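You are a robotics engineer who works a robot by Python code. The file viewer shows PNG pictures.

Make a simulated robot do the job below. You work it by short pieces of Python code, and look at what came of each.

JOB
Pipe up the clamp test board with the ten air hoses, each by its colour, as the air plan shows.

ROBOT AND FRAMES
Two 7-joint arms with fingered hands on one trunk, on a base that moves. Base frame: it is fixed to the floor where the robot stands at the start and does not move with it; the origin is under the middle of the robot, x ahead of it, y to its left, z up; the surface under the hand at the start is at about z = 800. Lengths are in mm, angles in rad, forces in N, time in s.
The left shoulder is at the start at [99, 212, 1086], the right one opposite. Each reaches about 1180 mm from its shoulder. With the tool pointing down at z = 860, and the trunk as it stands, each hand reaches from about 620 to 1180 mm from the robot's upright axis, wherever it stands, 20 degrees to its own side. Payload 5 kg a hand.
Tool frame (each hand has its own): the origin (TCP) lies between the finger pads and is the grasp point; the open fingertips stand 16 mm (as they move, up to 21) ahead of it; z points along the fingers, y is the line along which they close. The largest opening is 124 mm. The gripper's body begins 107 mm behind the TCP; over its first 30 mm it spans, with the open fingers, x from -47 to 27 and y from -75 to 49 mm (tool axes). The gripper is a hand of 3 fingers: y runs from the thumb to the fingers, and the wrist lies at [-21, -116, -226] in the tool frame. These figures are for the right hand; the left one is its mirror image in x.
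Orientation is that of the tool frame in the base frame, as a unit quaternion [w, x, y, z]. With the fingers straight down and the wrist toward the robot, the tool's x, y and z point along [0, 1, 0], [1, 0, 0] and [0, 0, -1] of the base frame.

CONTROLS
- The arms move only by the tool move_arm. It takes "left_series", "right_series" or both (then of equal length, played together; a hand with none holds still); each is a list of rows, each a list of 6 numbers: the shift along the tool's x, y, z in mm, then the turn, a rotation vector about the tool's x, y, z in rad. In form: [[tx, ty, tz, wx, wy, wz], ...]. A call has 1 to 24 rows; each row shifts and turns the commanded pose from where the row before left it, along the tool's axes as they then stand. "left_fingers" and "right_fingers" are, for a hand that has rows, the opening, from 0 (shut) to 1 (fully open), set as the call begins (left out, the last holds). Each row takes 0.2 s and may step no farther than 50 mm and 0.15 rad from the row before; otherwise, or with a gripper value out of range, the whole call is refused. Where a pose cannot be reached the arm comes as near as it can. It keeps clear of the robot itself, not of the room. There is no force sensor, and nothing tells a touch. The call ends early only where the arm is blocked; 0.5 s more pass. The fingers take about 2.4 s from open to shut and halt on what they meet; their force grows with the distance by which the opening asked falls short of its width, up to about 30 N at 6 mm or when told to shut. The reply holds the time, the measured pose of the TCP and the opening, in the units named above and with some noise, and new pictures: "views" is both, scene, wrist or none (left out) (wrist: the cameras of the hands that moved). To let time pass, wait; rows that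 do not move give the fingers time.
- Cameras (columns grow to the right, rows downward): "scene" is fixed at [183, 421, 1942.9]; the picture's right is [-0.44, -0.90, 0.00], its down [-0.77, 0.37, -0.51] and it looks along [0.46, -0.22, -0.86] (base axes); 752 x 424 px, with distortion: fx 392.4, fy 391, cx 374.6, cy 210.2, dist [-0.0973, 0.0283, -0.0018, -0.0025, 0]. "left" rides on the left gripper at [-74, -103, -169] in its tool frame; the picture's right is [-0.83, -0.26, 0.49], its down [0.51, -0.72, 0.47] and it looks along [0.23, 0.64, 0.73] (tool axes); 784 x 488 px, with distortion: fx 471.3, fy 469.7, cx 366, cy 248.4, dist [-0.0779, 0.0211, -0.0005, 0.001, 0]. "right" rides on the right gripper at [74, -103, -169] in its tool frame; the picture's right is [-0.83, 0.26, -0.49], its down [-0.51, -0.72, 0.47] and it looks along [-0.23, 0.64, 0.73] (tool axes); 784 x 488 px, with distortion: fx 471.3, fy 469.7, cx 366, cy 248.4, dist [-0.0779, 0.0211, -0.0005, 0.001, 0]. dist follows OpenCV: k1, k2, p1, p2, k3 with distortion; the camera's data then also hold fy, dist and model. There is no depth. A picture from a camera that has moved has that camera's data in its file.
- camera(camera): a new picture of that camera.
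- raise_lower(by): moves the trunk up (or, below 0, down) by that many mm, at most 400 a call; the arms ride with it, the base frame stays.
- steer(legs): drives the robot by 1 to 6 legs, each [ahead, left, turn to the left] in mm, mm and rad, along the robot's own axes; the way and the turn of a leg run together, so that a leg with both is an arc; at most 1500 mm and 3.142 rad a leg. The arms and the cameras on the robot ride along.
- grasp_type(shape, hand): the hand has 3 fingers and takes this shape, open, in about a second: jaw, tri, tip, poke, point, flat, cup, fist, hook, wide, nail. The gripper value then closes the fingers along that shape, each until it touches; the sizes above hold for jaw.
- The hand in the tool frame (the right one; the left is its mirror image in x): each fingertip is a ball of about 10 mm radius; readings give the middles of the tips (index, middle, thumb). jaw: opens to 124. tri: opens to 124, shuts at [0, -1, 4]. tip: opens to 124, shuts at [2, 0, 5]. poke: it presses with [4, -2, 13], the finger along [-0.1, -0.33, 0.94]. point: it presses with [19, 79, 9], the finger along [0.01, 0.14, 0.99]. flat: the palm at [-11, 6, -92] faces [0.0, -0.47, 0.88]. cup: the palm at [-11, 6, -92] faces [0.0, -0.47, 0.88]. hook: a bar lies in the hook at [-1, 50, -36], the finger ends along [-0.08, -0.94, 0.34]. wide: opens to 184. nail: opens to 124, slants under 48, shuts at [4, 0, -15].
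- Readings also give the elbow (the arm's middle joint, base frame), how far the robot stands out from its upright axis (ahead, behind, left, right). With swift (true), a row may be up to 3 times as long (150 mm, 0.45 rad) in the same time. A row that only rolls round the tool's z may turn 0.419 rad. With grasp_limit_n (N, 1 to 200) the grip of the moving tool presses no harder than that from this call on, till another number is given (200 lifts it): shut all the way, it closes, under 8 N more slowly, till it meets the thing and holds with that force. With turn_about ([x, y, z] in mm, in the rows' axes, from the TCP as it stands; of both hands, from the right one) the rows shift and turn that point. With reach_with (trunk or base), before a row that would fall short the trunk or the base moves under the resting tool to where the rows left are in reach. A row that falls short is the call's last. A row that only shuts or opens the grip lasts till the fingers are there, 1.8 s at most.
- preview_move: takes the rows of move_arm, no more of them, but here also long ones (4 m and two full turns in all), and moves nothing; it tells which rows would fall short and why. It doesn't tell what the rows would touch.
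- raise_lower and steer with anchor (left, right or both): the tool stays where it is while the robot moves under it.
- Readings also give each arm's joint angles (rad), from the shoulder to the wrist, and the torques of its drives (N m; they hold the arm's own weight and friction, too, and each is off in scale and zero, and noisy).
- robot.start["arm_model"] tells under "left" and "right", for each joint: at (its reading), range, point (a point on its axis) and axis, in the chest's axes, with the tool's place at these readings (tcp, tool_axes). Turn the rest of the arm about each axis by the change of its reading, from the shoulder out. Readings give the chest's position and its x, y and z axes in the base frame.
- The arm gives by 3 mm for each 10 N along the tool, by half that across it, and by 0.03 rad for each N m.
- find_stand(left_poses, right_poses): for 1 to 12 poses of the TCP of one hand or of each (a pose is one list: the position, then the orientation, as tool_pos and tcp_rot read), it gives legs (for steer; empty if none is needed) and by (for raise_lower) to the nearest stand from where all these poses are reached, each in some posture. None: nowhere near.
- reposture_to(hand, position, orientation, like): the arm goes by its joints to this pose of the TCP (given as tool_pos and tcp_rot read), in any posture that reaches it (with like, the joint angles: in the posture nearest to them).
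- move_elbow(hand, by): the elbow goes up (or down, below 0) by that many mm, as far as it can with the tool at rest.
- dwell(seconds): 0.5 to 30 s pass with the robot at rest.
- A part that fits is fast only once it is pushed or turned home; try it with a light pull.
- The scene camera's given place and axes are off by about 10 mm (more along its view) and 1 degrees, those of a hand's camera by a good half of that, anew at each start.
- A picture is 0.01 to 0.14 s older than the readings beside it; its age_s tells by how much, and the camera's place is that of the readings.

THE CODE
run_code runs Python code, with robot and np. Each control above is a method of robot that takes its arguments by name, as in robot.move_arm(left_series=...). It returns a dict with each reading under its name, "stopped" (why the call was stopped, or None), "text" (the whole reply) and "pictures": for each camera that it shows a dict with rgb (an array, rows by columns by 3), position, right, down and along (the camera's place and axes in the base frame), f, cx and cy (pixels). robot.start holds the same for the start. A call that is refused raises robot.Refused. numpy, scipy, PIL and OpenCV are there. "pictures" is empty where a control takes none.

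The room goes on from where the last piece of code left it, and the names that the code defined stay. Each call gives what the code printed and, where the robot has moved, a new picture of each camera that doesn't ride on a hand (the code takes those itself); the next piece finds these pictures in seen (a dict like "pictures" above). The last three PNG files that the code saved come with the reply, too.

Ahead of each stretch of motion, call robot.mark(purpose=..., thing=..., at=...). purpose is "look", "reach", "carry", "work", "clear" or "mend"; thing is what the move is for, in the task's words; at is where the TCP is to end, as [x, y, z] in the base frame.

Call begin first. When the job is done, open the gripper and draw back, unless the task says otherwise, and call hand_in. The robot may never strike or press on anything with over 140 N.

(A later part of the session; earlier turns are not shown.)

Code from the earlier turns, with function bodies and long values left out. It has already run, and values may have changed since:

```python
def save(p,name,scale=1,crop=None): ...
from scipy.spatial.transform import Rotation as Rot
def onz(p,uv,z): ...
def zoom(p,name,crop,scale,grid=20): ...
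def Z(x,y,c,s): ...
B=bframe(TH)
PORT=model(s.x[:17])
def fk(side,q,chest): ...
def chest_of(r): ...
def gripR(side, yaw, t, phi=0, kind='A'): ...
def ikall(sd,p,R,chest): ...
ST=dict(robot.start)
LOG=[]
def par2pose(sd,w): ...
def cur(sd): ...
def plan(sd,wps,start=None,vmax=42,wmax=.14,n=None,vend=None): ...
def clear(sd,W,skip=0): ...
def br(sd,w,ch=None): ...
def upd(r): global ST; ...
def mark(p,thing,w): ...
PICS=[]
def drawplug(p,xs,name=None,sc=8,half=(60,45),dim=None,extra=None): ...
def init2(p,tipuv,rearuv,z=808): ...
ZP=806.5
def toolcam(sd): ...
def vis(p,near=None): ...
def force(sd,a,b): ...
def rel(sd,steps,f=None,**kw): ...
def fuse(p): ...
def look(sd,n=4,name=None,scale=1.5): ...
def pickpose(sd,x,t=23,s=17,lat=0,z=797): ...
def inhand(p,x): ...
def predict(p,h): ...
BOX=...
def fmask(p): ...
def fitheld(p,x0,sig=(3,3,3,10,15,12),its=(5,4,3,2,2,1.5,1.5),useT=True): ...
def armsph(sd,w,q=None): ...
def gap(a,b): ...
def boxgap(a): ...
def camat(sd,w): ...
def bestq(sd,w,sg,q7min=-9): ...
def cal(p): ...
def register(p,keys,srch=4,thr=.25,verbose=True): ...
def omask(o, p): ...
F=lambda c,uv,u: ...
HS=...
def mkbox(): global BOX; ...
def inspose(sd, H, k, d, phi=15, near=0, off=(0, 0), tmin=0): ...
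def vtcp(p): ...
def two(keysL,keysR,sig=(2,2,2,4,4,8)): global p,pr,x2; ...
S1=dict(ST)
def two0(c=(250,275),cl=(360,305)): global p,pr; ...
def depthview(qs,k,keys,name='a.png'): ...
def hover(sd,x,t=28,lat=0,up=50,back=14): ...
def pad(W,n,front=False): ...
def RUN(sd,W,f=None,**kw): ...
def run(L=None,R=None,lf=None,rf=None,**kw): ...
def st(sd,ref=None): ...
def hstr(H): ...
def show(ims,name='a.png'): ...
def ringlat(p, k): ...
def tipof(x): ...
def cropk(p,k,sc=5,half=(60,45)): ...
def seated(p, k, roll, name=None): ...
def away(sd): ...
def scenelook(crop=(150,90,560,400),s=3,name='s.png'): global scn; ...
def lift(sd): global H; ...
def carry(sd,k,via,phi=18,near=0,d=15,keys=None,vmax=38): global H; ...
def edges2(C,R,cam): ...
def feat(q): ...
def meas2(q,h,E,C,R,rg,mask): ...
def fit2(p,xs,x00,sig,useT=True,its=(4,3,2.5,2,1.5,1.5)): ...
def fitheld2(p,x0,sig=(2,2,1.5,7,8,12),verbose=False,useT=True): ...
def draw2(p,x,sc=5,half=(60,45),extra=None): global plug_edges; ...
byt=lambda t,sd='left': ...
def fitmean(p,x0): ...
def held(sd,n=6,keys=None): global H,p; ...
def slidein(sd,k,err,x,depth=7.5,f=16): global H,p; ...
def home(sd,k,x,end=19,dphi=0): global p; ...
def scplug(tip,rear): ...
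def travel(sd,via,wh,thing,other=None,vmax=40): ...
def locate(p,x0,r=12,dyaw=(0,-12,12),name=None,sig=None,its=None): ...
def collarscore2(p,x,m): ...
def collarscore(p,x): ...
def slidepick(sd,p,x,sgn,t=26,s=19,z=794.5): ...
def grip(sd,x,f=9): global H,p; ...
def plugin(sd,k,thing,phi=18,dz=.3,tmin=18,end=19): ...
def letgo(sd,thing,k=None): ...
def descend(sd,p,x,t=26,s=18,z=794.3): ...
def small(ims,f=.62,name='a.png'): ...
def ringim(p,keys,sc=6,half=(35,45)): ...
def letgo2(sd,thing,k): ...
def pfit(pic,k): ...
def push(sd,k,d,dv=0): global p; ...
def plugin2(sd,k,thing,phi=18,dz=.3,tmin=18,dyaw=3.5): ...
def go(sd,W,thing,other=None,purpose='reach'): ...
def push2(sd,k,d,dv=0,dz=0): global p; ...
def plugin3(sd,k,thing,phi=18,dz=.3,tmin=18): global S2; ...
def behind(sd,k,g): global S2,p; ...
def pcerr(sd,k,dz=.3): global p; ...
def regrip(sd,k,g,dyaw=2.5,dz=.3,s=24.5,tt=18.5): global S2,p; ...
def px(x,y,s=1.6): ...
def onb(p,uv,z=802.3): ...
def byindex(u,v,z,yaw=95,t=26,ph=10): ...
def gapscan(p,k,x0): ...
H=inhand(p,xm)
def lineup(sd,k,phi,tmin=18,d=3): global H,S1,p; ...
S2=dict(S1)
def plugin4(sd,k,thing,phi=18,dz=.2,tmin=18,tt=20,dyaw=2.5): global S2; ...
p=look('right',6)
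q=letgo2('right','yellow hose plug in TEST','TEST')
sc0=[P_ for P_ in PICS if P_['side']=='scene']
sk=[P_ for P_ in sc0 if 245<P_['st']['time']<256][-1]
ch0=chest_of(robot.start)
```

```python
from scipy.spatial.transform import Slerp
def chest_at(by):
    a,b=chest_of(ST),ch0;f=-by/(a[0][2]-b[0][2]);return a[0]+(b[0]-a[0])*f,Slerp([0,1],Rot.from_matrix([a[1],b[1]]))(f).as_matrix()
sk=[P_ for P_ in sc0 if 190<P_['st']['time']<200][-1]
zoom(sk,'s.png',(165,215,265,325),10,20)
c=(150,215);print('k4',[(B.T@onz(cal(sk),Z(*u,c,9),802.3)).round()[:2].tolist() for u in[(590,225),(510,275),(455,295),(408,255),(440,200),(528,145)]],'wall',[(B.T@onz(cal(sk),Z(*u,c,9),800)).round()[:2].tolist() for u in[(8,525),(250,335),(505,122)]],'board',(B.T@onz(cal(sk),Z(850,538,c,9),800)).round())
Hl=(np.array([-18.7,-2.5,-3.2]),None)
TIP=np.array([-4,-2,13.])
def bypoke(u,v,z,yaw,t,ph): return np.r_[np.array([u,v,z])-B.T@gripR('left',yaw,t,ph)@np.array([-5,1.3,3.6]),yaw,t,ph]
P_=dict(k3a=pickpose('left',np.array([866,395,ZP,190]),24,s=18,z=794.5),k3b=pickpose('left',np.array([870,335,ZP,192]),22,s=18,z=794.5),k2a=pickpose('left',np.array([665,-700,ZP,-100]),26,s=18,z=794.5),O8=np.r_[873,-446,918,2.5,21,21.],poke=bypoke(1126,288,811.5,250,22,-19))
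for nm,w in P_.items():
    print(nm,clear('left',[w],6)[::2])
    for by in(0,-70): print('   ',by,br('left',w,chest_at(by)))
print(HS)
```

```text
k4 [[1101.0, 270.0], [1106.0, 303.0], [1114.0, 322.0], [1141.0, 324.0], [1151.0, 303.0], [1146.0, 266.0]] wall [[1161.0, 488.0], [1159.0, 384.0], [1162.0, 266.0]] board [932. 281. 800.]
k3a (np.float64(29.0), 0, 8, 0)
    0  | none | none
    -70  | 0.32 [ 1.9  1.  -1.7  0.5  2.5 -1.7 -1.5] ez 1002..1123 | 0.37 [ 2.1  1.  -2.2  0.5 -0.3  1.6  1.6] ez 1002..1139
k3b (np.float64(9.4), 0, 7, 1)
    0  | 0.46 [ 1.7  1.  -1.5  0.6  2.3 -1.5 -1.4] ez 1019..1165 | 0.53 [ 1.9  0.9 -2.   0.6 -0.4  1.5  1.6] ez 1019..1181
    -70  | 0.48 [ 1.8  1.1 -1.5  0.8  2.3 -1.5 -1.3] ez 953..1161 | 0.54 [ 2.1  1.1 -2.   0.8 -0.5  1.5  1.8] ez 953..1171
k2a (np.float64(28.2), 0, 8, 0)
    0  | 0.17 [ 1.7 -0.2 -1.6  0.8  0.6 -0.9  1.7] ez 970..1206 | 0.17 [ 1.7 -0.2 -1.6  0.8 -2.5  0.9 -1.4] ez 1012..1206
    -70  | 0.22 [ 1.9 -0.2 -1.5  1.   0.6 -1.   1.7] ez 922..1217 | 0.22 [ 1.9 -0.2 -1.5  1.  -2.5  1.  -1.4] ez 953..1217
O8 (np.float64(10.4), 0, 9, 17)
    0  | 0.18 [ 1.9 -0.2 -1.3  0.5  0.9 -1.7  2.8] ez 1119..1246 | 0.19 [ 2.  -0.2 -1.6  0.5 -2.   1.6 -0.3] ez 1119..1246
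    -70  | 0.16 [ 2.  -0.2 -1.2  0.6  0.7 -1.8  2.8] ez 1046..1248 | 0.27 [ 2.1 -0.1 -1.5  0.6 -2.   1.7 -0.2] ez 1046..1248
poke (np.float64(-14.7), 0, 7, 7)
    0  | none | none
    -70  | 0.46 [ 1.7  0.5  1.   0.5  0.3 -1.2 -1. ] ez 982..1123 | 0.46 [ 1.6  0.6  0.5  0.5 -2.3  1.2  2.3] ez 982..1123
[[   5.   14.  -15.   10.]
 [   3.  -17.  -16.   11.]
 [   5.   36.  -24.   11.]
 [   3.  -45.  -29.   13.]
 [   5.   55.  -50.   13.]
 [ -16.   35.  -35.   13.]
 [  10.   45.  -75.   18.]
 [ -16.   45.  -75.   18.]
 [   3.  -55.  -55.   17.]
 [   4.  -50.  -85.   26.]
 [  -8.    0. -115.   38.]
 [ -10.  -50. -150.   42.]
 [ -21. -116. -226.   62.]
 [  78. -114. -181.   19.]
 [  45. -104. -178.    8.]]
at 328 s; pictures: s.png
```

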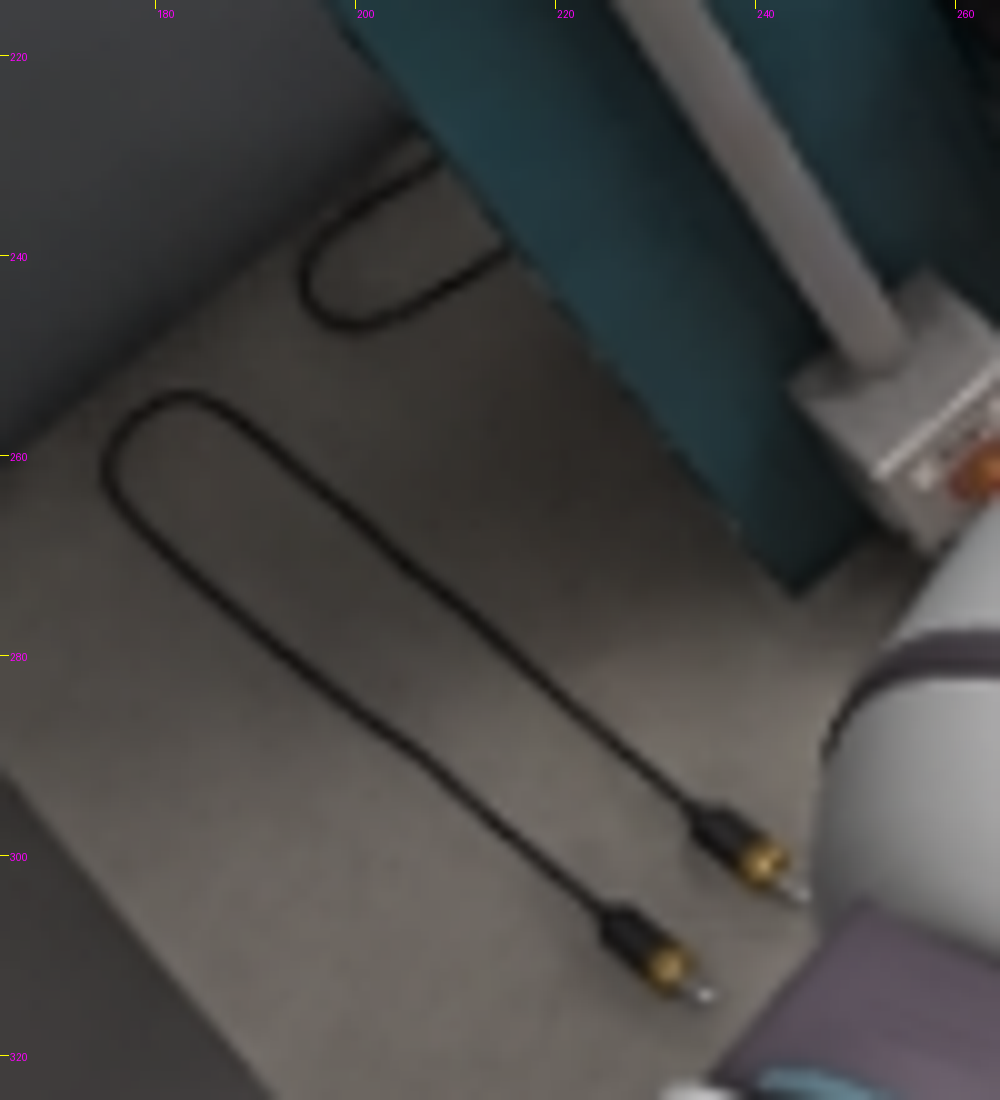

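```python
BOX[1]=([933.5,-590,0],[957,282,1335]);BOX[7]=([1160,-2200,0],[1400,900,2000])
c=(165,215);k3o=init2(sk,Z(714,997,c,10),Z(608,915,c,10),ZP);k3i=init2(sk,Z(808,898,c,10),Z(700,815,c,10),ZP);print(k3o.round(1),k3i.round(1))
park=np.array([270,-790,1100,70,25,0.]);print(br('right',park))
wl=pickpose('left',np.array([590,-700,ZP,-107]),26,s=18,z=794.5);ql_,_=bestq('left',wl,1);qr_,_=bestq('right',park,-1);print('gap to left at k2',gap(armsph('left',wl,ql_),armsph('right',park-[0,0,90,0,0,0],qr_)))
w,wa=away('right');Wr=plan('right',[wa,[700,-380,1010,15,22,12],[450,-650,1090,50,25,0],park],start=w,vmax=47,wmax=.148)
w=cur('left');w[3]=w[3]%360;Wl=plan('left',[[700,430,985,150,25,0],[790,400,990,182,24,0]],start=w,vmax=30,wmax=.14)
go('left',Wl,'plug of the black hose left of the board',other=Wr)
upd(robot.raise_lower(by=-90));st('left');st('right');print(LOG[-1]['text'].split('\n')[-5:])
p=look('left',6,'b.png',1.5)
```

```text
[ 859.7  381.   805.4 -171.6    0.     0. ] [ 863.5  342.   805.4 -172.1    0.     0. ]
 | 0.60 [ 0.   1.2  0.9  1.7  1.8 -1.4  0.1] ez 962..1106 | none
gap to left at k2 221.7152095858316
22 (np.float64(21.8), 'row', 0, 'sph', 3, 'box', 2) 423 every row is in reach
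right [ 267.7 -785.1 1100.4   69.7   24.8   -0.1] open 25.1 tips [[4.7, 23.0, -14.4], [3.1, -22.1, -16.3]] q [ 1.51  1.87 -1.06  1.75  2.23 -0.94 -0.14] elb [-261. -623. 1307.] t 332.4
left [ 788.3  399.6  990.  -177.9   24.1   -0.3] open 24.9 tips [[-5.3, 22.0, -13.1], [-3.1, -23.1, -17.6]] q [ 2.37  1.29 -2.15  1.07 -0.65  1.66  1.82] elb [ 459.  530. 1266.] t 332.4
left [ 789.9  400.8  901.8 -177.8   23.8   -0.3] open 24.9 tips [[-5.3, 22.0, -13.1], [-3.1, -23.1, -17.6]] q [ 1.76  1.34 -1.16  1.11 -0.93  1.78  1.95] elb [ 450.  542. 1106.] t 334.1
right [ 268.2 -788.7 1009.8   69.7   24.8   -0.1] open 25.1 tips [[4.7, 23.0, -14.4], [3.1, -22.1, -16.3]] q [ 1.48  1.93 -1.    1.77  2.33 -0.88 -0.21] elb [-253. -620. 1247.] t 334.1
['trunk travel left (down, up): [-338.0, 225.0]', 'robot x, y, heading: [1.6, 2.5, -0.001]', 'stands out: [689.0, 287.0, 896.0, 843.0]', 'chest position: [70.2, 0.1, 1157.7]', 'chest axes: [[0.8374, 0.0, -0.5465], [-0.0001, 1.0, 0.0], [0.5465, 0.0001, 0.8374]]']
at 334 s; pictures: scene, b.png
```

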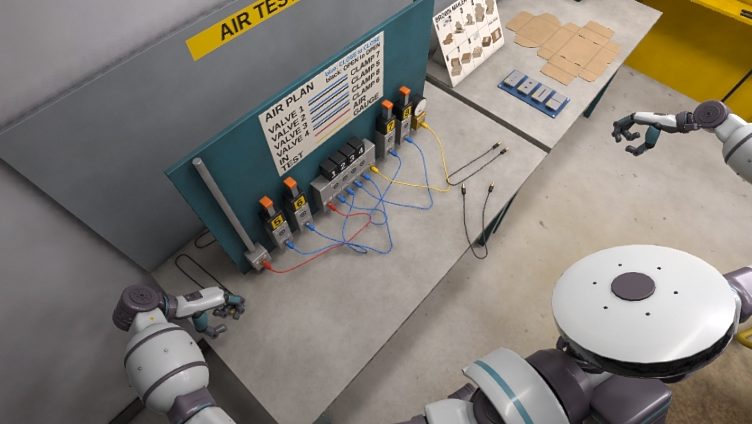

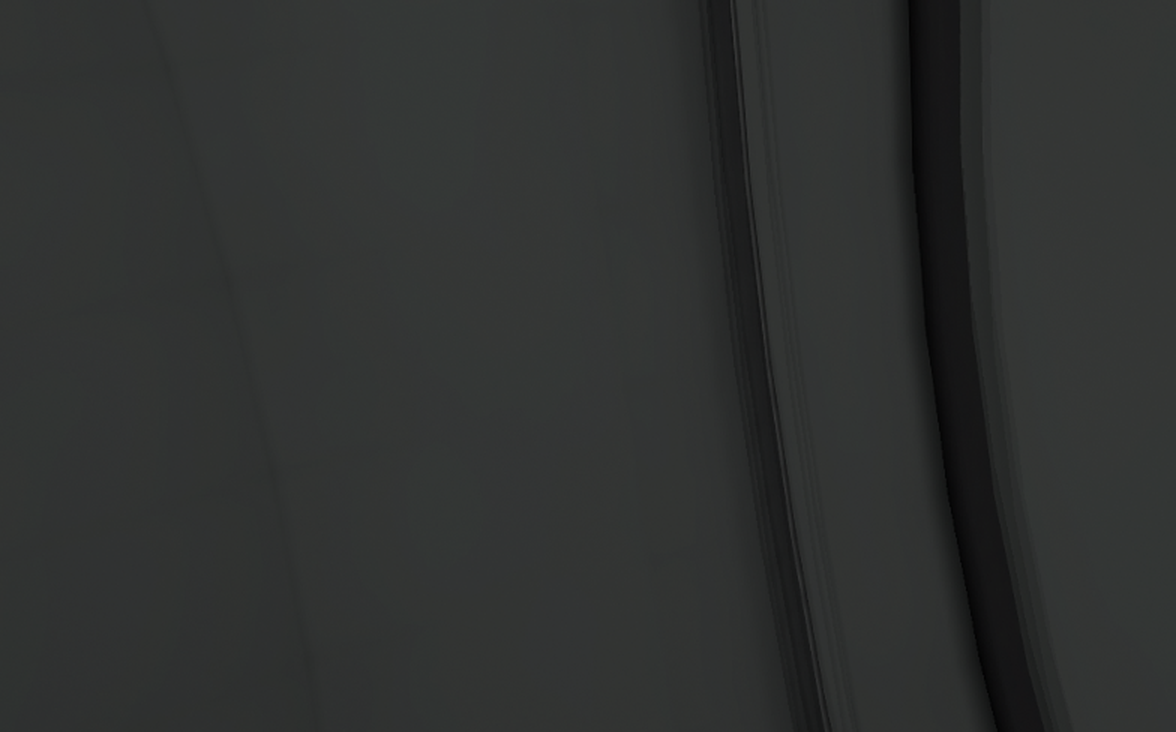

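```python
def camarm(q,ch=None):
    p_,R_,pts,axs=fk('left',np.array(q),ch or chest_of(ST));c=p_+R_@np.array([-74,-103,-169.]);a=(pts[3]-pts[5]);a/=np.linalg.norm(a);d=c-pts[5];s=d@a;return round(float(s)),round(float(np.linalg.norm(d-s*a)))
print('now',camarm(ST['left_joint angles']))
for q_ in ([2.17,1.29,-2.13,1.73,-.99,1.6,1.54],[2.15,.59,-2.13,1.69,-.84,1.45,1.63],[2.52,1.37,-2.26,1.7,-1.14,2.01,1.21]): print(camarm(q_))
for y,t in[(188,26),(188,22),(180,22)]:
  for nm,w in(('hover',hover('left',np.r_[k3o[:3],y],t,back=4)),('pick',pickpose('left',np.r_[k3o[:3],y],t,s=18,z=794.5))):
    Q,E=ikall('left',*par2pose('left',w),chest_of(ST));ok=(Q[:,5]>0)&(Q[:,0]>0)&(Q[:,2]<0)&(Q[:,1]<1.57);Q=Q[ok];E=E[ok];i=np.argsort(E[:,2])[np.linspace(0,len(E)-1,5).astype(int)]
    print(y,t,nm,[(int(E[j,2]),round(Q[j,5],2),round(Q[j,6],2),camarm(Q[j])) for j in i])
```

```text
now (108, 27)
(96, 57)
(92, 64)
(92, 64)
188 26 hover [(1021, np.float64(2.0), np.float64(1.91), (111, 7)), (1053, np.float64(1.89), np.float64(1.89), (110, 16)), (1090, np.float64(1.8), np.float64(1.83), (109, 25)), (1127, np.float64(1.72), np.float64(1.75), (107, 33)), (1166, np.float64(1.66), np.float64(1.62), (104, 41))]
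188 26 pick [(996, np.float64(1.99), np.float64(1.84), (111, 11)), (1024, np.float64(1.88), np.float64(1.84), (110, 19)), (1065, np.float64(1.77), np.float64(1.78), (108, 30)), (1105, np.float64(1.68), np.float64(1.68), (105, 39)), (1138, np.float64(1.64), np.float64(1.56), (101, 46))]
188 22 hover [(998, np.float64(2.0), np.float64(1.92), (111, 8)), (1035, np.float64(1.87), np.float64(1.91), (110, 19)), (1090, np.float64(1.72), np.float64(1.84), (107, 32)), (1135, np.float64(1.63), np.float64(1.75), (103, 42)), (1184, np.float64(1.56), np.float64(1.6), (99, 51))]
188 22 pick [(971, np.float64(1.99), np.float64(1.86), (111, 11)), (1013, np.float64(1.83), np.float64(1.86), (109, 24)), (1064, np.float64(1.69), np.float64(1.79), (105, 37)), (1117, np.float64(1.58), np.float64(1.68), (101, 48)), (1160, np.float64(1.53), np.float64(1.54), (96, 57))]
180 22 hover [(1034, np.float64(1.98), np.float64(1.78), (111, 15)), (1061, np.float64(1.9), np.float64(1.76), (110, 21)), (1100, np.float64(1.8), np.float64(1.7), (107, 30)), (1139, np.float64(1.72), np.float64(1.61), (104, 40)), (1172, np.float64(1.67), np.float64(1.5), (101, 48))]
180 22 pick [(998, np.float64(2.0), np.float64(1.72), (110, 20)), (1029, np.float64(1.89), np.float64(1.71), (109, 25)), (1074, np.float64(1.76), np.float64(1.65), (105, 36)), (1110, np.float64(1.69), np.float64(1.57), (102, 45)), (1146, np.float64(1.63), np.float64(1.44), (97, 54))]
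at 334 s; pictures: none, as the robot has not moved
```

```python
wh=hover('left',np.r_[k3o[:3],191],22,back=4)
mark('reach','plug of the black hose left of the board',wh)
upd(robot.move_elbow(hand='left',by=100));st('left');print(camarm(ST['left_joint angles']))
w=cur('left');w[3]%=360;W=plan('left',[wh+[-12,3,28,0,0,0],wh],start=w,vmax=26);go('left',W,'plug of the black hose left of the board');print(camarm(ST['left_joint angles']))
p=look('left',6,'b.png',1.5)
```

```text
left [ 789.6  400.9  900.3 -177.9   24.1   -0.4] open 24.9 tips [[-5.3, 22.0, -13.1], [-3.1, -23.1, -17.6]] q [ 2.7   1.27 -2.48  1.11 -0.55  1.61  1.76] elb [ 465.  530. 1202.] t 336.9
(103, 43)
6 (np.float64(46.2), 'row', 4, 'sph', 4, 'box', 1) 1051 every row is in reach
left [ 876.3  382.7  844.7 -169.2   22.    -0. ] open 24.9 tips [[-5.3, 22.0, -13.1], [-3.1, -23.1, -17.6]] q [ 2.27  1.13 -2.14  0.78 -0.5   1.56  1.74] elb [ 530.  469. 1160.] t 338.4
(101, 48)
at 338 s; pictures: scene, b.png
```

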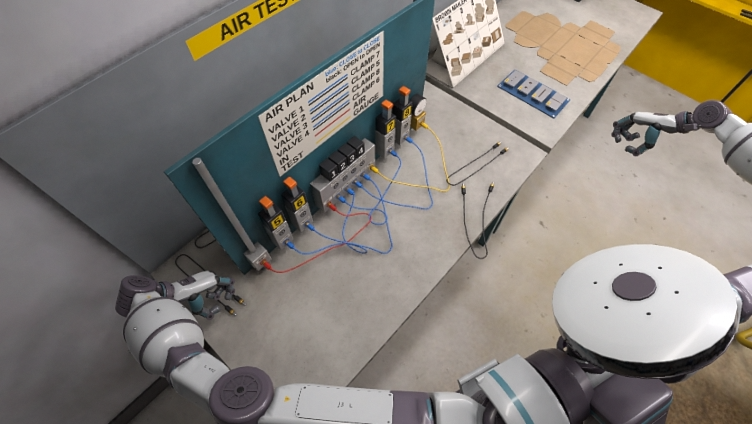

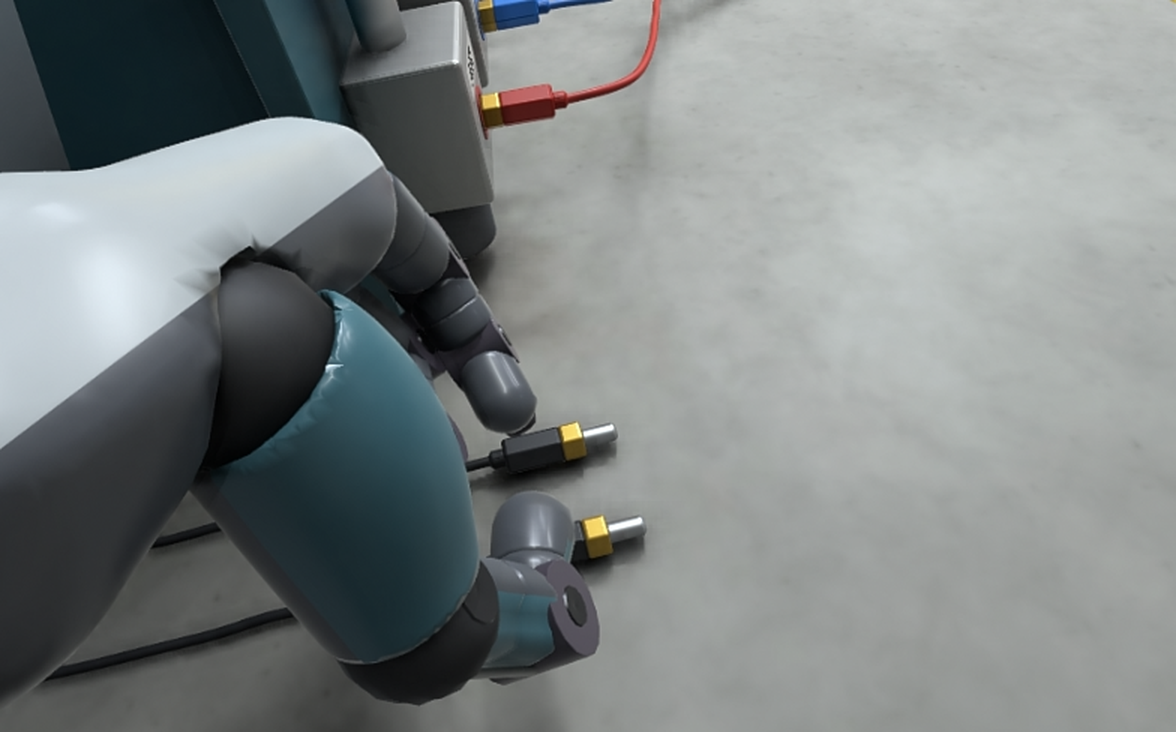

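```python
k3i[3]%=360;k3o[3]%=360
xi=locate(p,k3i,10);x=locate(p,np.r_[k3o[:3],xi[3],0,0],10,(0,));im0=drawplug(p,[x,xi],sc=5,half=(80,80));show([im0])
```

```text
plug [861.1 343.1 805.4 185.5   0.   -1.2] (0.26, 61, 73) collar 0.98
plug [856.2 383.  805.4 185.1  -0.   -1.4] (0.27, 32, 73) collar 0.97
at 338 s; pictures: a.png
```

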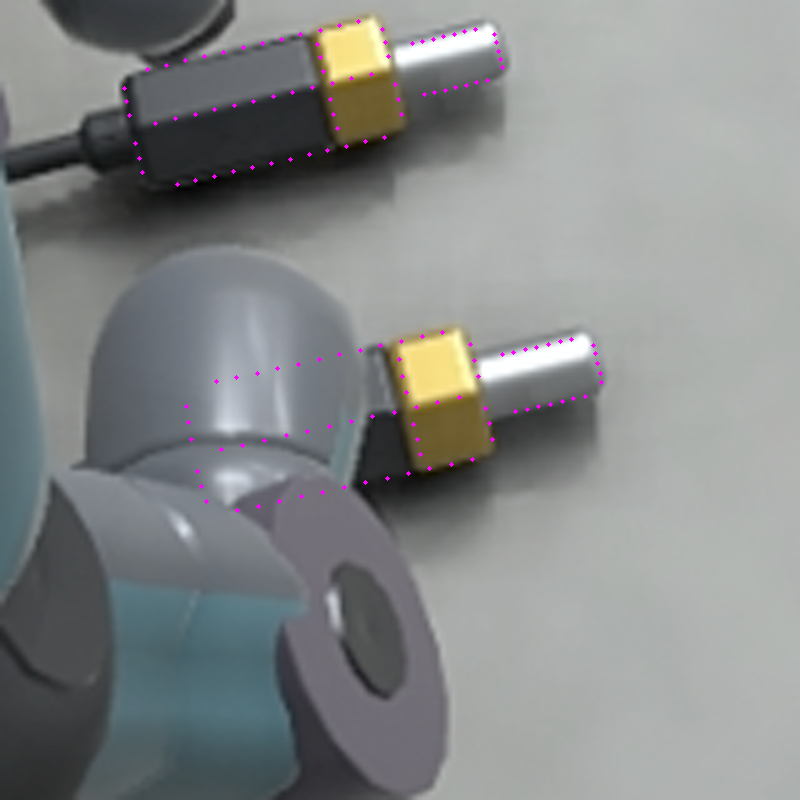

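```python
xs=x.copy();xs[3]=188
print(br('left',pickpose('left',xs,24,s=19,lat=-20,z=794.5)+[0,0,0,-4,0,0]))
q,x1,im,off=slidepick('left',p,xs,-1,t=24,z=794.3);print(camarm(ST['left_joint angles']));show([im])
```

```text
| 0.28 [ 2.   1.  -1.9  0.6  2.5 -1.7 -1.5] ez 1010..1128 | 0.32 [ 2.1  1.  -2.2  0.6 -0.4  1.7  1.5] ez 1010..1139
clear (np.float64(6.8), 'row', 0, 'sph', 5, 'box', 0)
left [ 870.5  403.7  795.2 -175.9   23.9   -0. ] open 24.9 tips [[-5.4, 21.9, -14.9], [-3.1, -23.1, -17.6]] q [ 2.09  1.02 -2.12  0.55 -0.45  1.7   1.56] elb [ 561.  426. 1118.] t 340.2 F [ 1.1 -5.1  2.4]
plug [856.2 396.6 805.4 182.5   0.   -1.8] (0.47, 54, 73) collar 0.96
off along,lat,yaw,z [ 0.8  7.1 -1.6  0.6]
(103, 44)
at 340 s; pictures: scene, a.png
```

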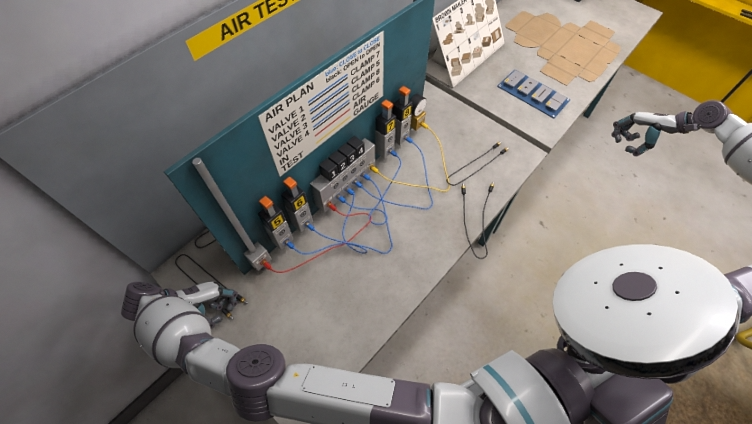

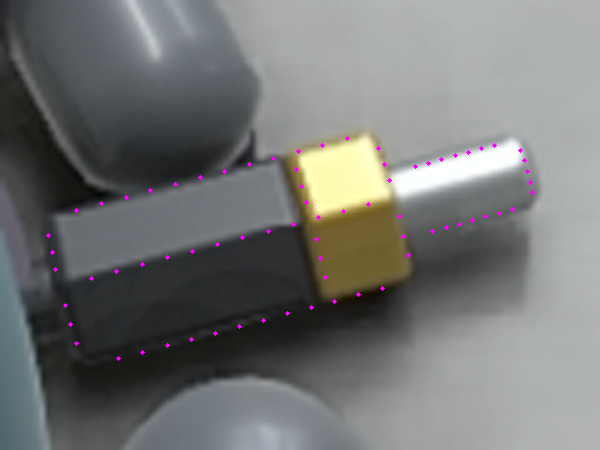

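```python
i1=grip('left',x1);mark('carry','black hose to OPEN of clamp 6',inspose('left',H,'O6',15,20,tmin=17));i2=lift('left');show([i1,i2])
for k in('O6','O5','O4','O3','O2','O1','O7','O8'):
    print(k,[(ph,clear('left',[inspose('left',H,k,-10,ph,tmin=17)],2)[::2]) for ph in(16,20,24)])
```

```text
left [ 871.1  404.2  794.8 -175.9   23.9    0.2] open 8.9 tips [[-6.0, 11.5, -15.5], [-2.7, -18.0, -17.2]] q [ 2.1   1.01 -2.12  0.55 -0.46  1.7   1.56] elb [ 561.  426. 1118.] t 341.6
gripped [855.2 407.2 805.3 177.2   0.6  -2.3] (0.49, 35, 73) H [-19.3  -4.3  -3.1] t 23.1 yaw -6.9
left [ 871.6  404.3  818.8 -175.9   23.9    0.1] open 5.6 tips [[-5.5, 11.0, -14.3], [-3.2, -16.6, -16.4]] q [ 2.14  1.03 -2.12  0.58 -0.48  1.71  1.59] elb [ 555.  431. 1128.] t 342.6
held [856.  407.1 828.5 179.1   4.6  -5.4] z/pitch 829.1/6.5, 827.9/2.7 sc 0.68 d [14.8 16.8] H [-18.5  -3.5  -2.4] t 19.2 yaw -4.9
O6 [(16, (np.float64(11.1), 0, 3, 11)), (20, (np.float64(10.3), 0, 3, 11)), (24, (np.float64(9.6), 0, 3, 11))]
O5 [(16, (np.float64(11.1), 0, 3, 8)), (20, (np.float64(10.3), 0, 3, 8)), (24, (np.float64(9.6), 0, 3, 8))]
O4 [(16, (np.float64(8.9), 0, 3, 2)), (20, (np.float64(8.9), 0, 3, 2)), (24, (np.float64(8.9), 0, 3, 2))]
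O3 [(16, (np.float64(8.9), 0, 3, 2)), (20, (np.float64(8.9), 0, 3, 2)), (24, (np.float64(8.9), 0, 3, 2))]
O2 [(16, (np.float64(8.9), 0, 3, 2)), (20, (np.float64(8.9), 0, 3, 2)), (24, (np.float64(8.9), 0, 3, 2))]
O1 [(16, (np.float64(8.9), 0, 3, 2)), (20, (np.float64(8.9), 0, 3, 2)), (24, (np.float64(8.9), 0, 3, 2))]
O7 [(16, (np.float64(11.1), 0, 3, 14)), (20, (np.float64(10.3), 0, 3, 14)), (24, (np.float64(9.6), 0, 3, 14))]
O8 [(16, (np.float64(11.1), 0, 3, 17)), (20, (np.float64(10.3), 0, 3, 17)), (24, (np.float64(9.6), 0, 3, 17))]
at 343 s; pictures: scene, a.png
```

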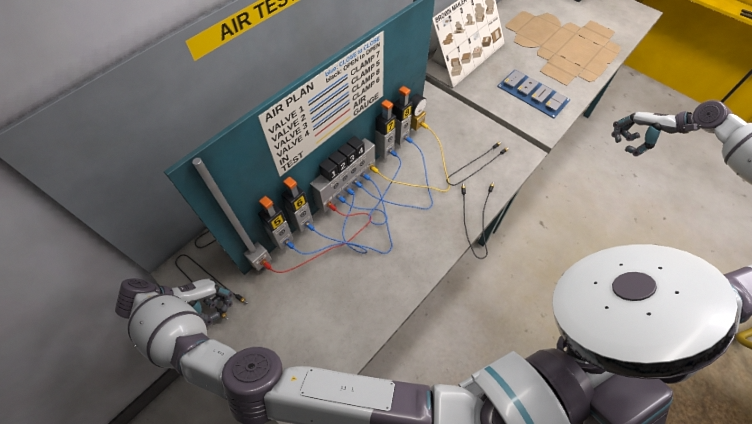

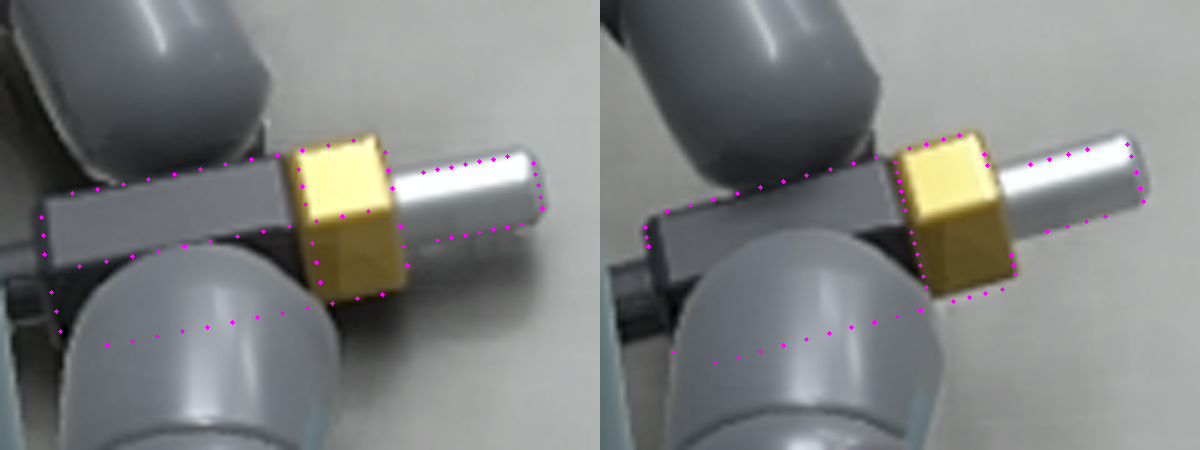

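```python
x,im=carry('left','O6',[[770,412,870,180,24,0],[590,380,890,140,24,0],[610,170,960,60,22,6],[745,50,990,8,19,17]],phi=19,near=0,vmax=38)
save(p,'b.png',1.3);show([im]);scenelook((150,180,380,400),4.5,'s.png')
```

```text
29 (np.float64(38.0), 'row', 26, 'sph', 9, 'box', 11) 651 every row is in reach
left [838.9  40.9 924.6   5.2  17.4  18.5] open 3.5 tips [[-6.4, 10.1, -14.3], [-3.7, -15.3, -16.2]] q [ 2.47  0.92 -1.96  1.83 -1.74  1.67 -0.09] elb [ 573.  388. 1230.] t 349.3
held [855.8  43.4 932.7   5.6   4.8 -34.4] z/pitch 933.3/7.1, 932.1/2.6 sc 0.67 d [14.9 16.8] H [-18.8  -2.2  -2.5] t 12.7 yaw -1.1
tip [867.8  44.5 933.8] port [883.5  42.9 934.2]
Traceback (most recent call last):
  File "code181", line 2, in <module>
    save(p,'b.png',1.3);show([im]);scenelook((150,180,380,400),4.5,'s.png')
                                   ~~~~~~~~~^^^^^^^^^^^^^^^^^^^^^^^^^^^^^^^
  File "code70", line 8, in scenelook
    scn=look('scene',8);zoom(scn,name,crop,s,20)
                        ~~~~^^^^^^^^^^^^^^^^^^^^
  File "code2", line 28, in zoom
    im=Image.fromarray(p['rgb']).crop(crop); im=im.resize((im.width*scale,im.height*scale),Image.BICUBIC)
                                                ~~~~~~~~~^^^^^^^^^^^^^^^^^^^^^^^^^^^^^^^^^^^^^^^^^^^^^^^^
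TypeError: 'float' object cannot be interpreted as an integer
at 349 s; pictures: scene, b.png, a.png
```

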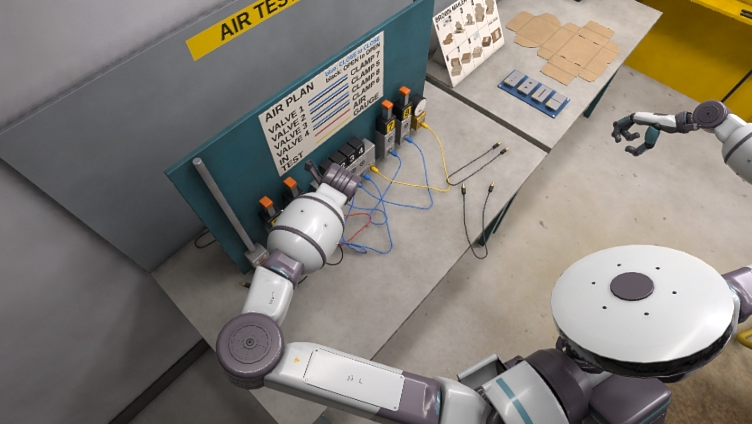

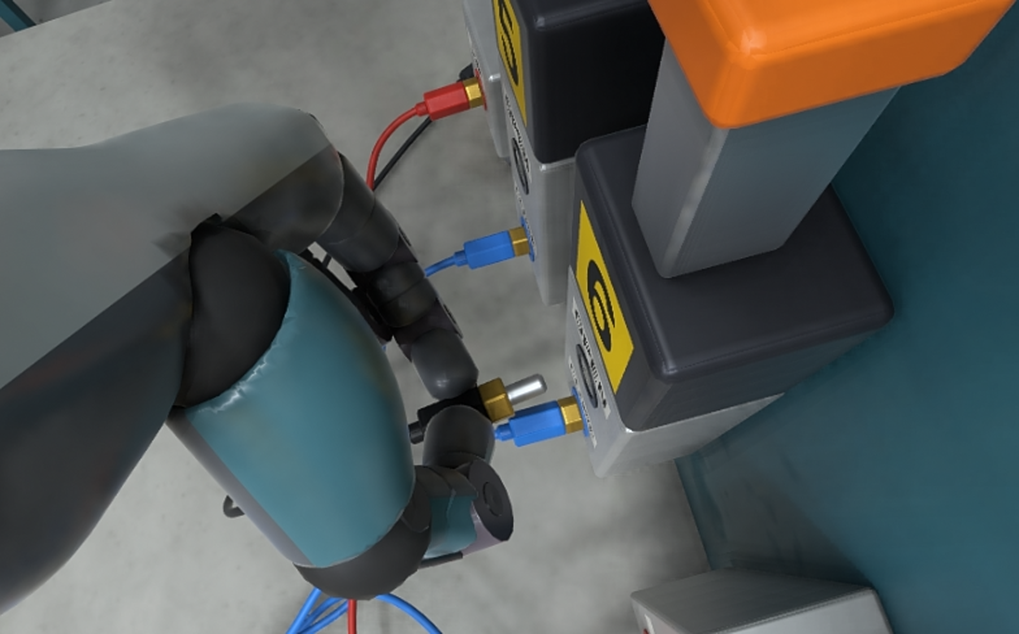

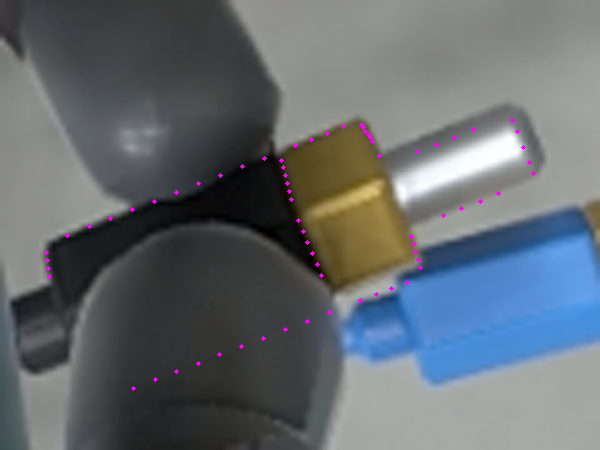

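```python
print(ringlat(p,'O6'),ringlat(p,'O5'))
mark('work','black hose plug into OPEN of clamp 6',inspose('left',H,'O6',-8,19,tmin=17))
err,i0,x=lineup('left','O6',19,17);show([i0])
```

```text
(array([-1.696,  4.303,  1.08 ]), 0.17, 22.5) (array([-0.038,  0.097,  0.069]), 0.25, 21.75)
clear (np.float64(14.5), 'row', 0, 'sph', 3, 'box', 11)
left [852.5  41.3 925.7   1.4  16.9  19.2] open 3.8 tips [[-5.1, 11.4, -13.7], [-3.3, -16.5, -16.3]] q [ 2.47  0.93 -1.96  1.8  -1.75  1.64 -0.2 ] elb [ 574.  393. 1232.] t 350.2
ring [0.  0.9 0.2] 0.2 21.25 tip [881.9  44.  935.4] pred [882.1  43.1 935.5] to go [ 1.6 -0.2 -1. ] 0.65
at 350 s; pictures: scene, a.png
```

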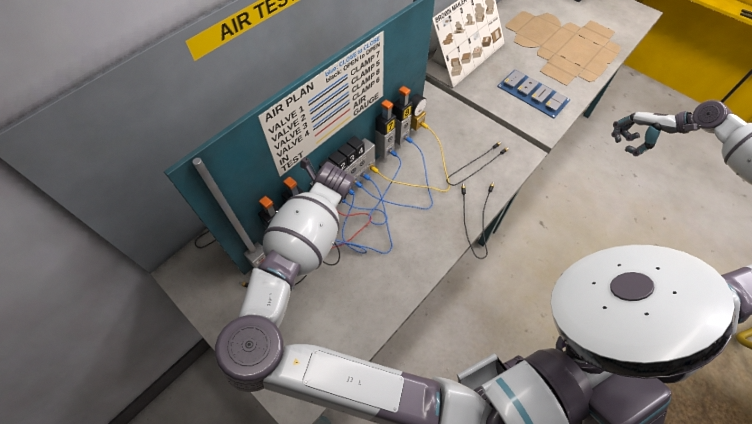

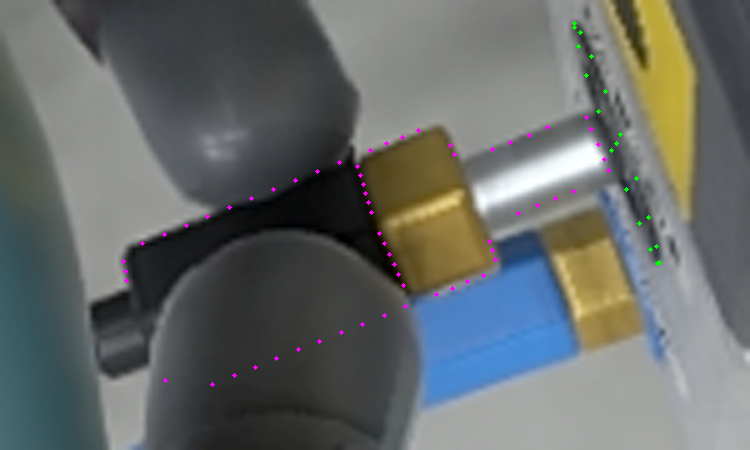

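```python
_ringlat=ringlat
def ringlat(p,k):
    o,s_,l=_ringlat(p,k)
    if np.linalg.norm(o)>2.3: print('ring reading dropped',(B.T@o).round(1));o=B[:,1]*.4
    return o,s_,l
err[2]+=.1
x,i1=slidein('left','O6',err,x,7.3);g=(B.T@PORT['O6'])[0]-x[0]
if g<8.5:
    S2=dict(S1);g,i2,xx,e=regrip('left','O6',g,2.5,.3,tt=21,s=24);show([i1,i2,drawplug(p,[xx],sc=5,half=(60,45))])
else: show([i1])
```

```text
left [860.2  40.4 925.7   1.4  17.1  19.1] open 3.2 tips [[-6.3, 9.5, -13.0], [-3.3, -16.5, -16.3]] q [ 2.46  0.92 -1.95  1.78 -1.75  1.63 -0.21] elb [ 577.  391. 1229.] t 351.5 F [-5.5 -0.3  0.3]
gap 6.7 0.76 slip -0.8
shift [-6.9 -3.6 -6.3  1.1  4.   0. ]
before closing [0.9 1.  1.4]
left [853.7  38.7 918.8   2.4  20.7  19.6] open 10.7 tips [[-6.4, 12.8, -16.0], [-2.8, -14.3, -17.8]] q [ 2.47  0.92 -1.98  1.83 -1.8   1.61 -0.1 ] elb [ 574.  391. 1229.] t 353.7 F [-0.   0.9  0.7]
gap 7.75 plug [876.4  43.1 935.2   2.9   4.2 -28.1] (0.34, 38, 73) tips [[853.4, 56.3, 931.0], [850.5, 30.8, 940.5]]
pc to axis [31.9  0.2  0.4]
at 354 s; pictures: scene, a.png
```

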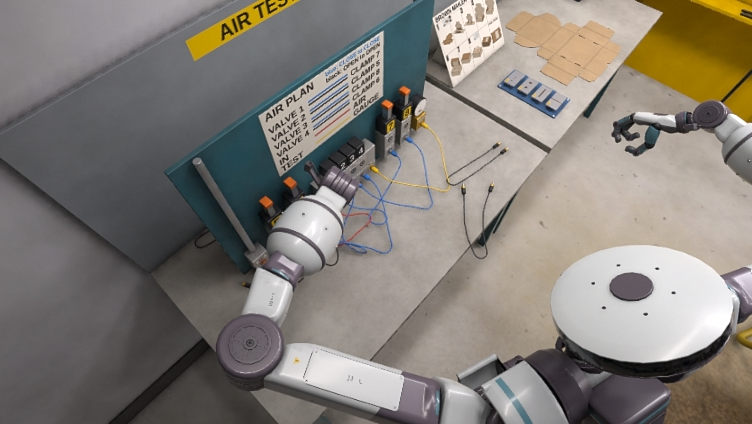

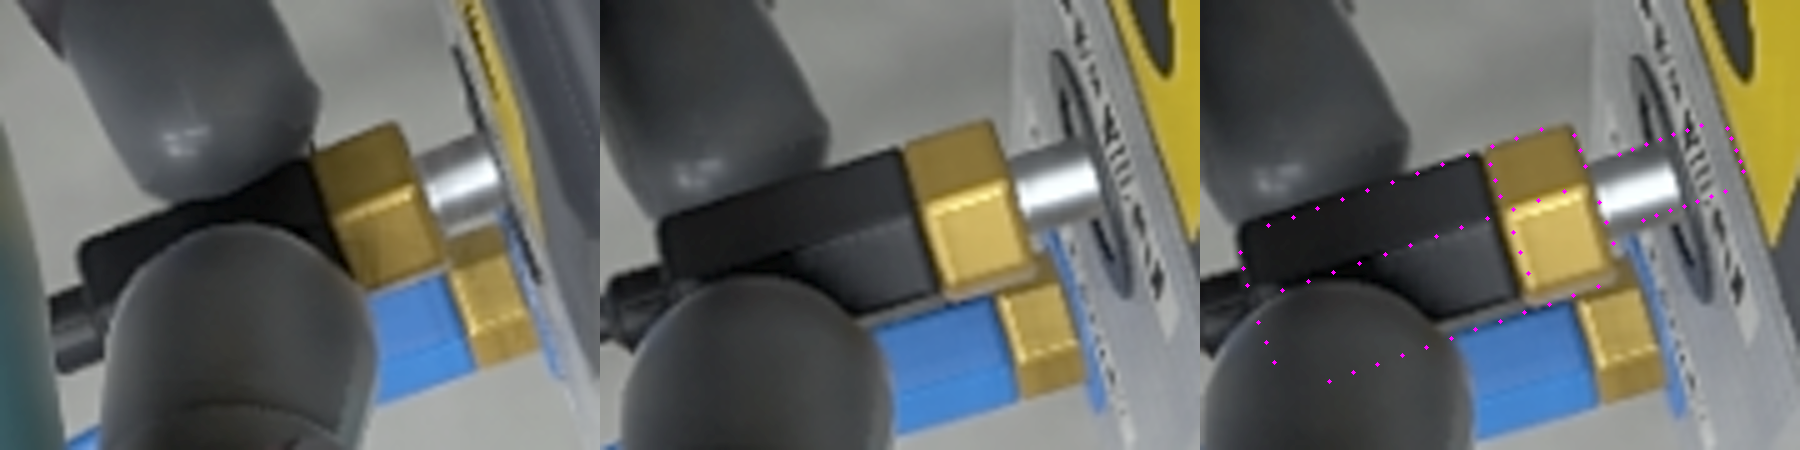

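```python
g,im=push2('left','O6',7.4+11,.3,.3);xx=pfit(p,'O6');print(gapscan(p,'C5',B.T@PORT['C5']));show([cropk(p,'O6',7)])
```

```text
left [865.9  40.2 920.9   3.2  20.8  19.8] open 7.9 tips [[-13.8, 12.3, -13.7], [1.0, -12.7, -20.6]] q [ 2.46  0.91 -1.97  1.78 -1.79  1.61 -0.12] elb [ 578.  386. 1227.] t 355.4 F [-21.8  -0.1  -1.1]
home gap (4.5, np.float64(0.62))
gap 4.5 plug [879.8  43.9 935.   -5.9   6.6  25. ] (0.36, 34, 94) tips [[872.7, 58.6, 933.0], [857.7, 34.6, 942.6]]
(6.875, np.float64(0.02))
at 355 s; pictures: scene, a.png
```

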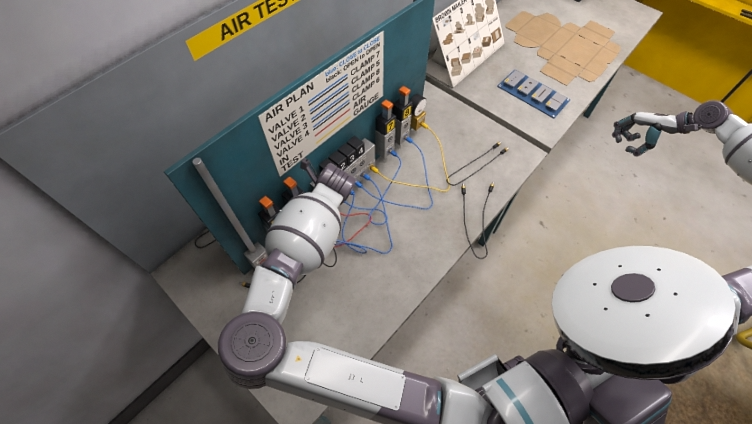

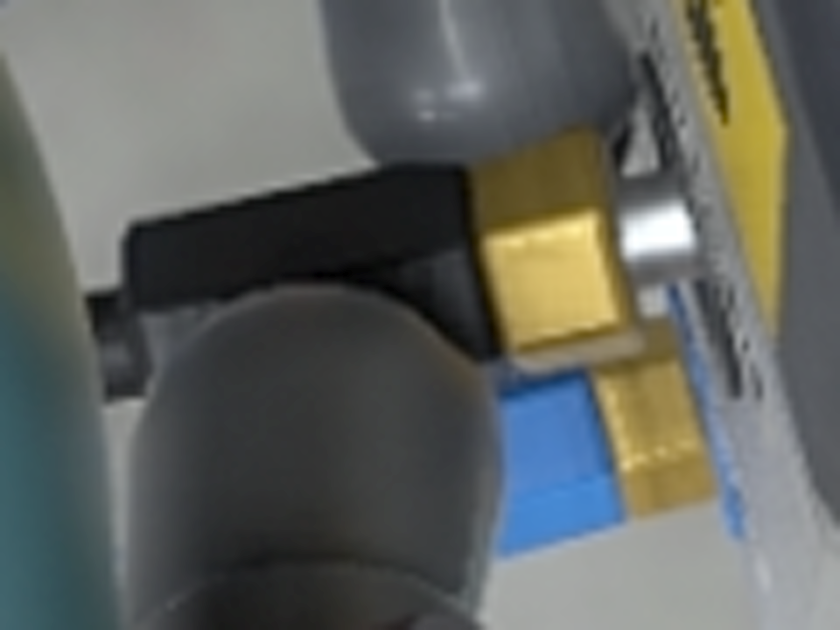

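```python
mark('mend','black hose plug into OPEN of clamp 6',cur('left')+[-9,-2,0,0,0,0])
rel('left',[[-4,0,0],[-4,-1,0]]);S2=dict(ST);p=look('left',4);st('left')
g,i2,xx,e=regrip('left','O6',5.5,4.5,.3,tt=21,s=23.5);show([i2,drawplug(p,[xx],sc=5,half=(60,45))])
```

```text
left [865.5  39.4 922.3   2.4  20.7  19.6] open 6.8 tips [[-9.6, 13.1, -14.0], [-2.2, -13.9, -17.3]] q [ 2.46  0.92 -1.97  1.79 -1.79  1.61 -0.13] elb [ 579.  388. 1227.] t 356.3
shift [-8.3 -1.7 -2.9  2.   0.3  0. ]
before closing [0.2 0.5 2.4]
left [856.   37.7 919.2   4.3  21.1  19.4] open 8.3 tips [[-6.4, 14.7, -14.4], [-2.9, -13.7, -17.0]] q [ 2.46  0.91 -1.97  1.82 -1.8   1.63 -0.07] elb [ 579.  385. 1227.] t 360.0 F [-1.9  0.3 -3.2]
gap 5.125 plug [877.3  43.  933.7   2.2  -9.5  19.5] (0.59, 44, 94) tips [[855.2, 56.6, 929.2], [853.0, 30.0, 939.7]]
pc to axis [30.2  1.7  0.4]
at 360 s; pictures: scene, a.png
```

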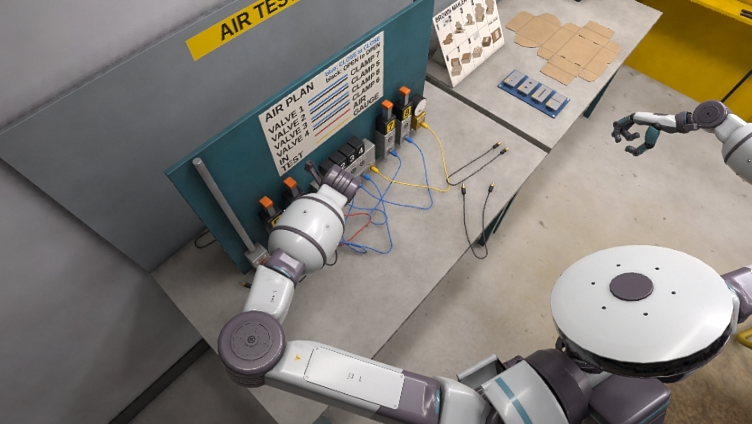

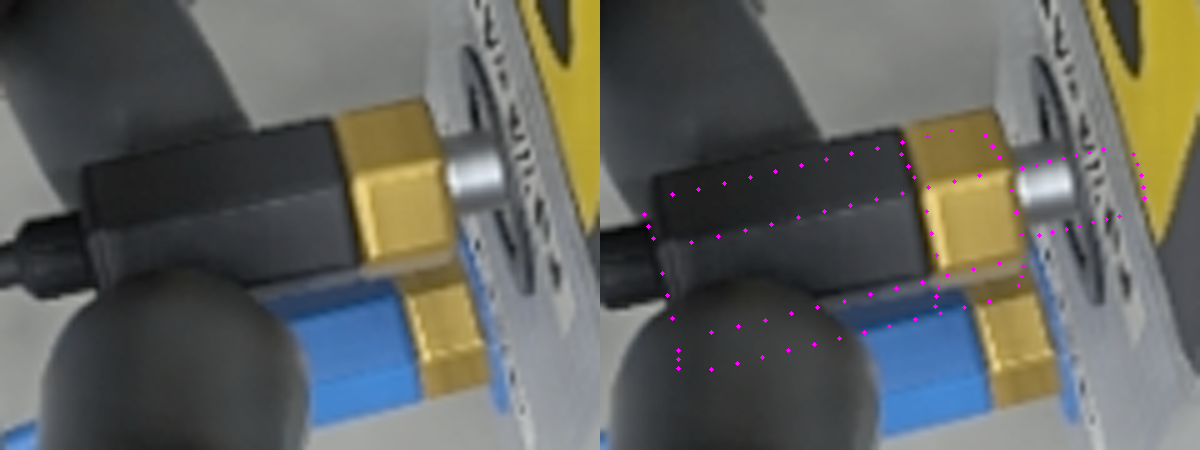

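```python
mark('work','black hose plug into OPEN of clamp 6',cur('left')+[7,0,0,0,0,0])
g,im=push2('left','O6',5+11,-1.0,-.6);show([cropk(p,'O6',7)])
```

```text
left [865.5  34.6 916.    4.5  21.5  19.2] open 7.7 tips [[-5.6, 13.0, -15.6], [0.5, -10.7, -19.5]] q [ 2.45  0.9  -1.97  1.79 -1.8   1.62 -0.07] elb [ 584.  380. 1227.] t 361.7 F [-27.1  -2.3 -10.1]
home gap (4.125, np.float64(0.86))
at 362 s; pictures: scene, a.png
```

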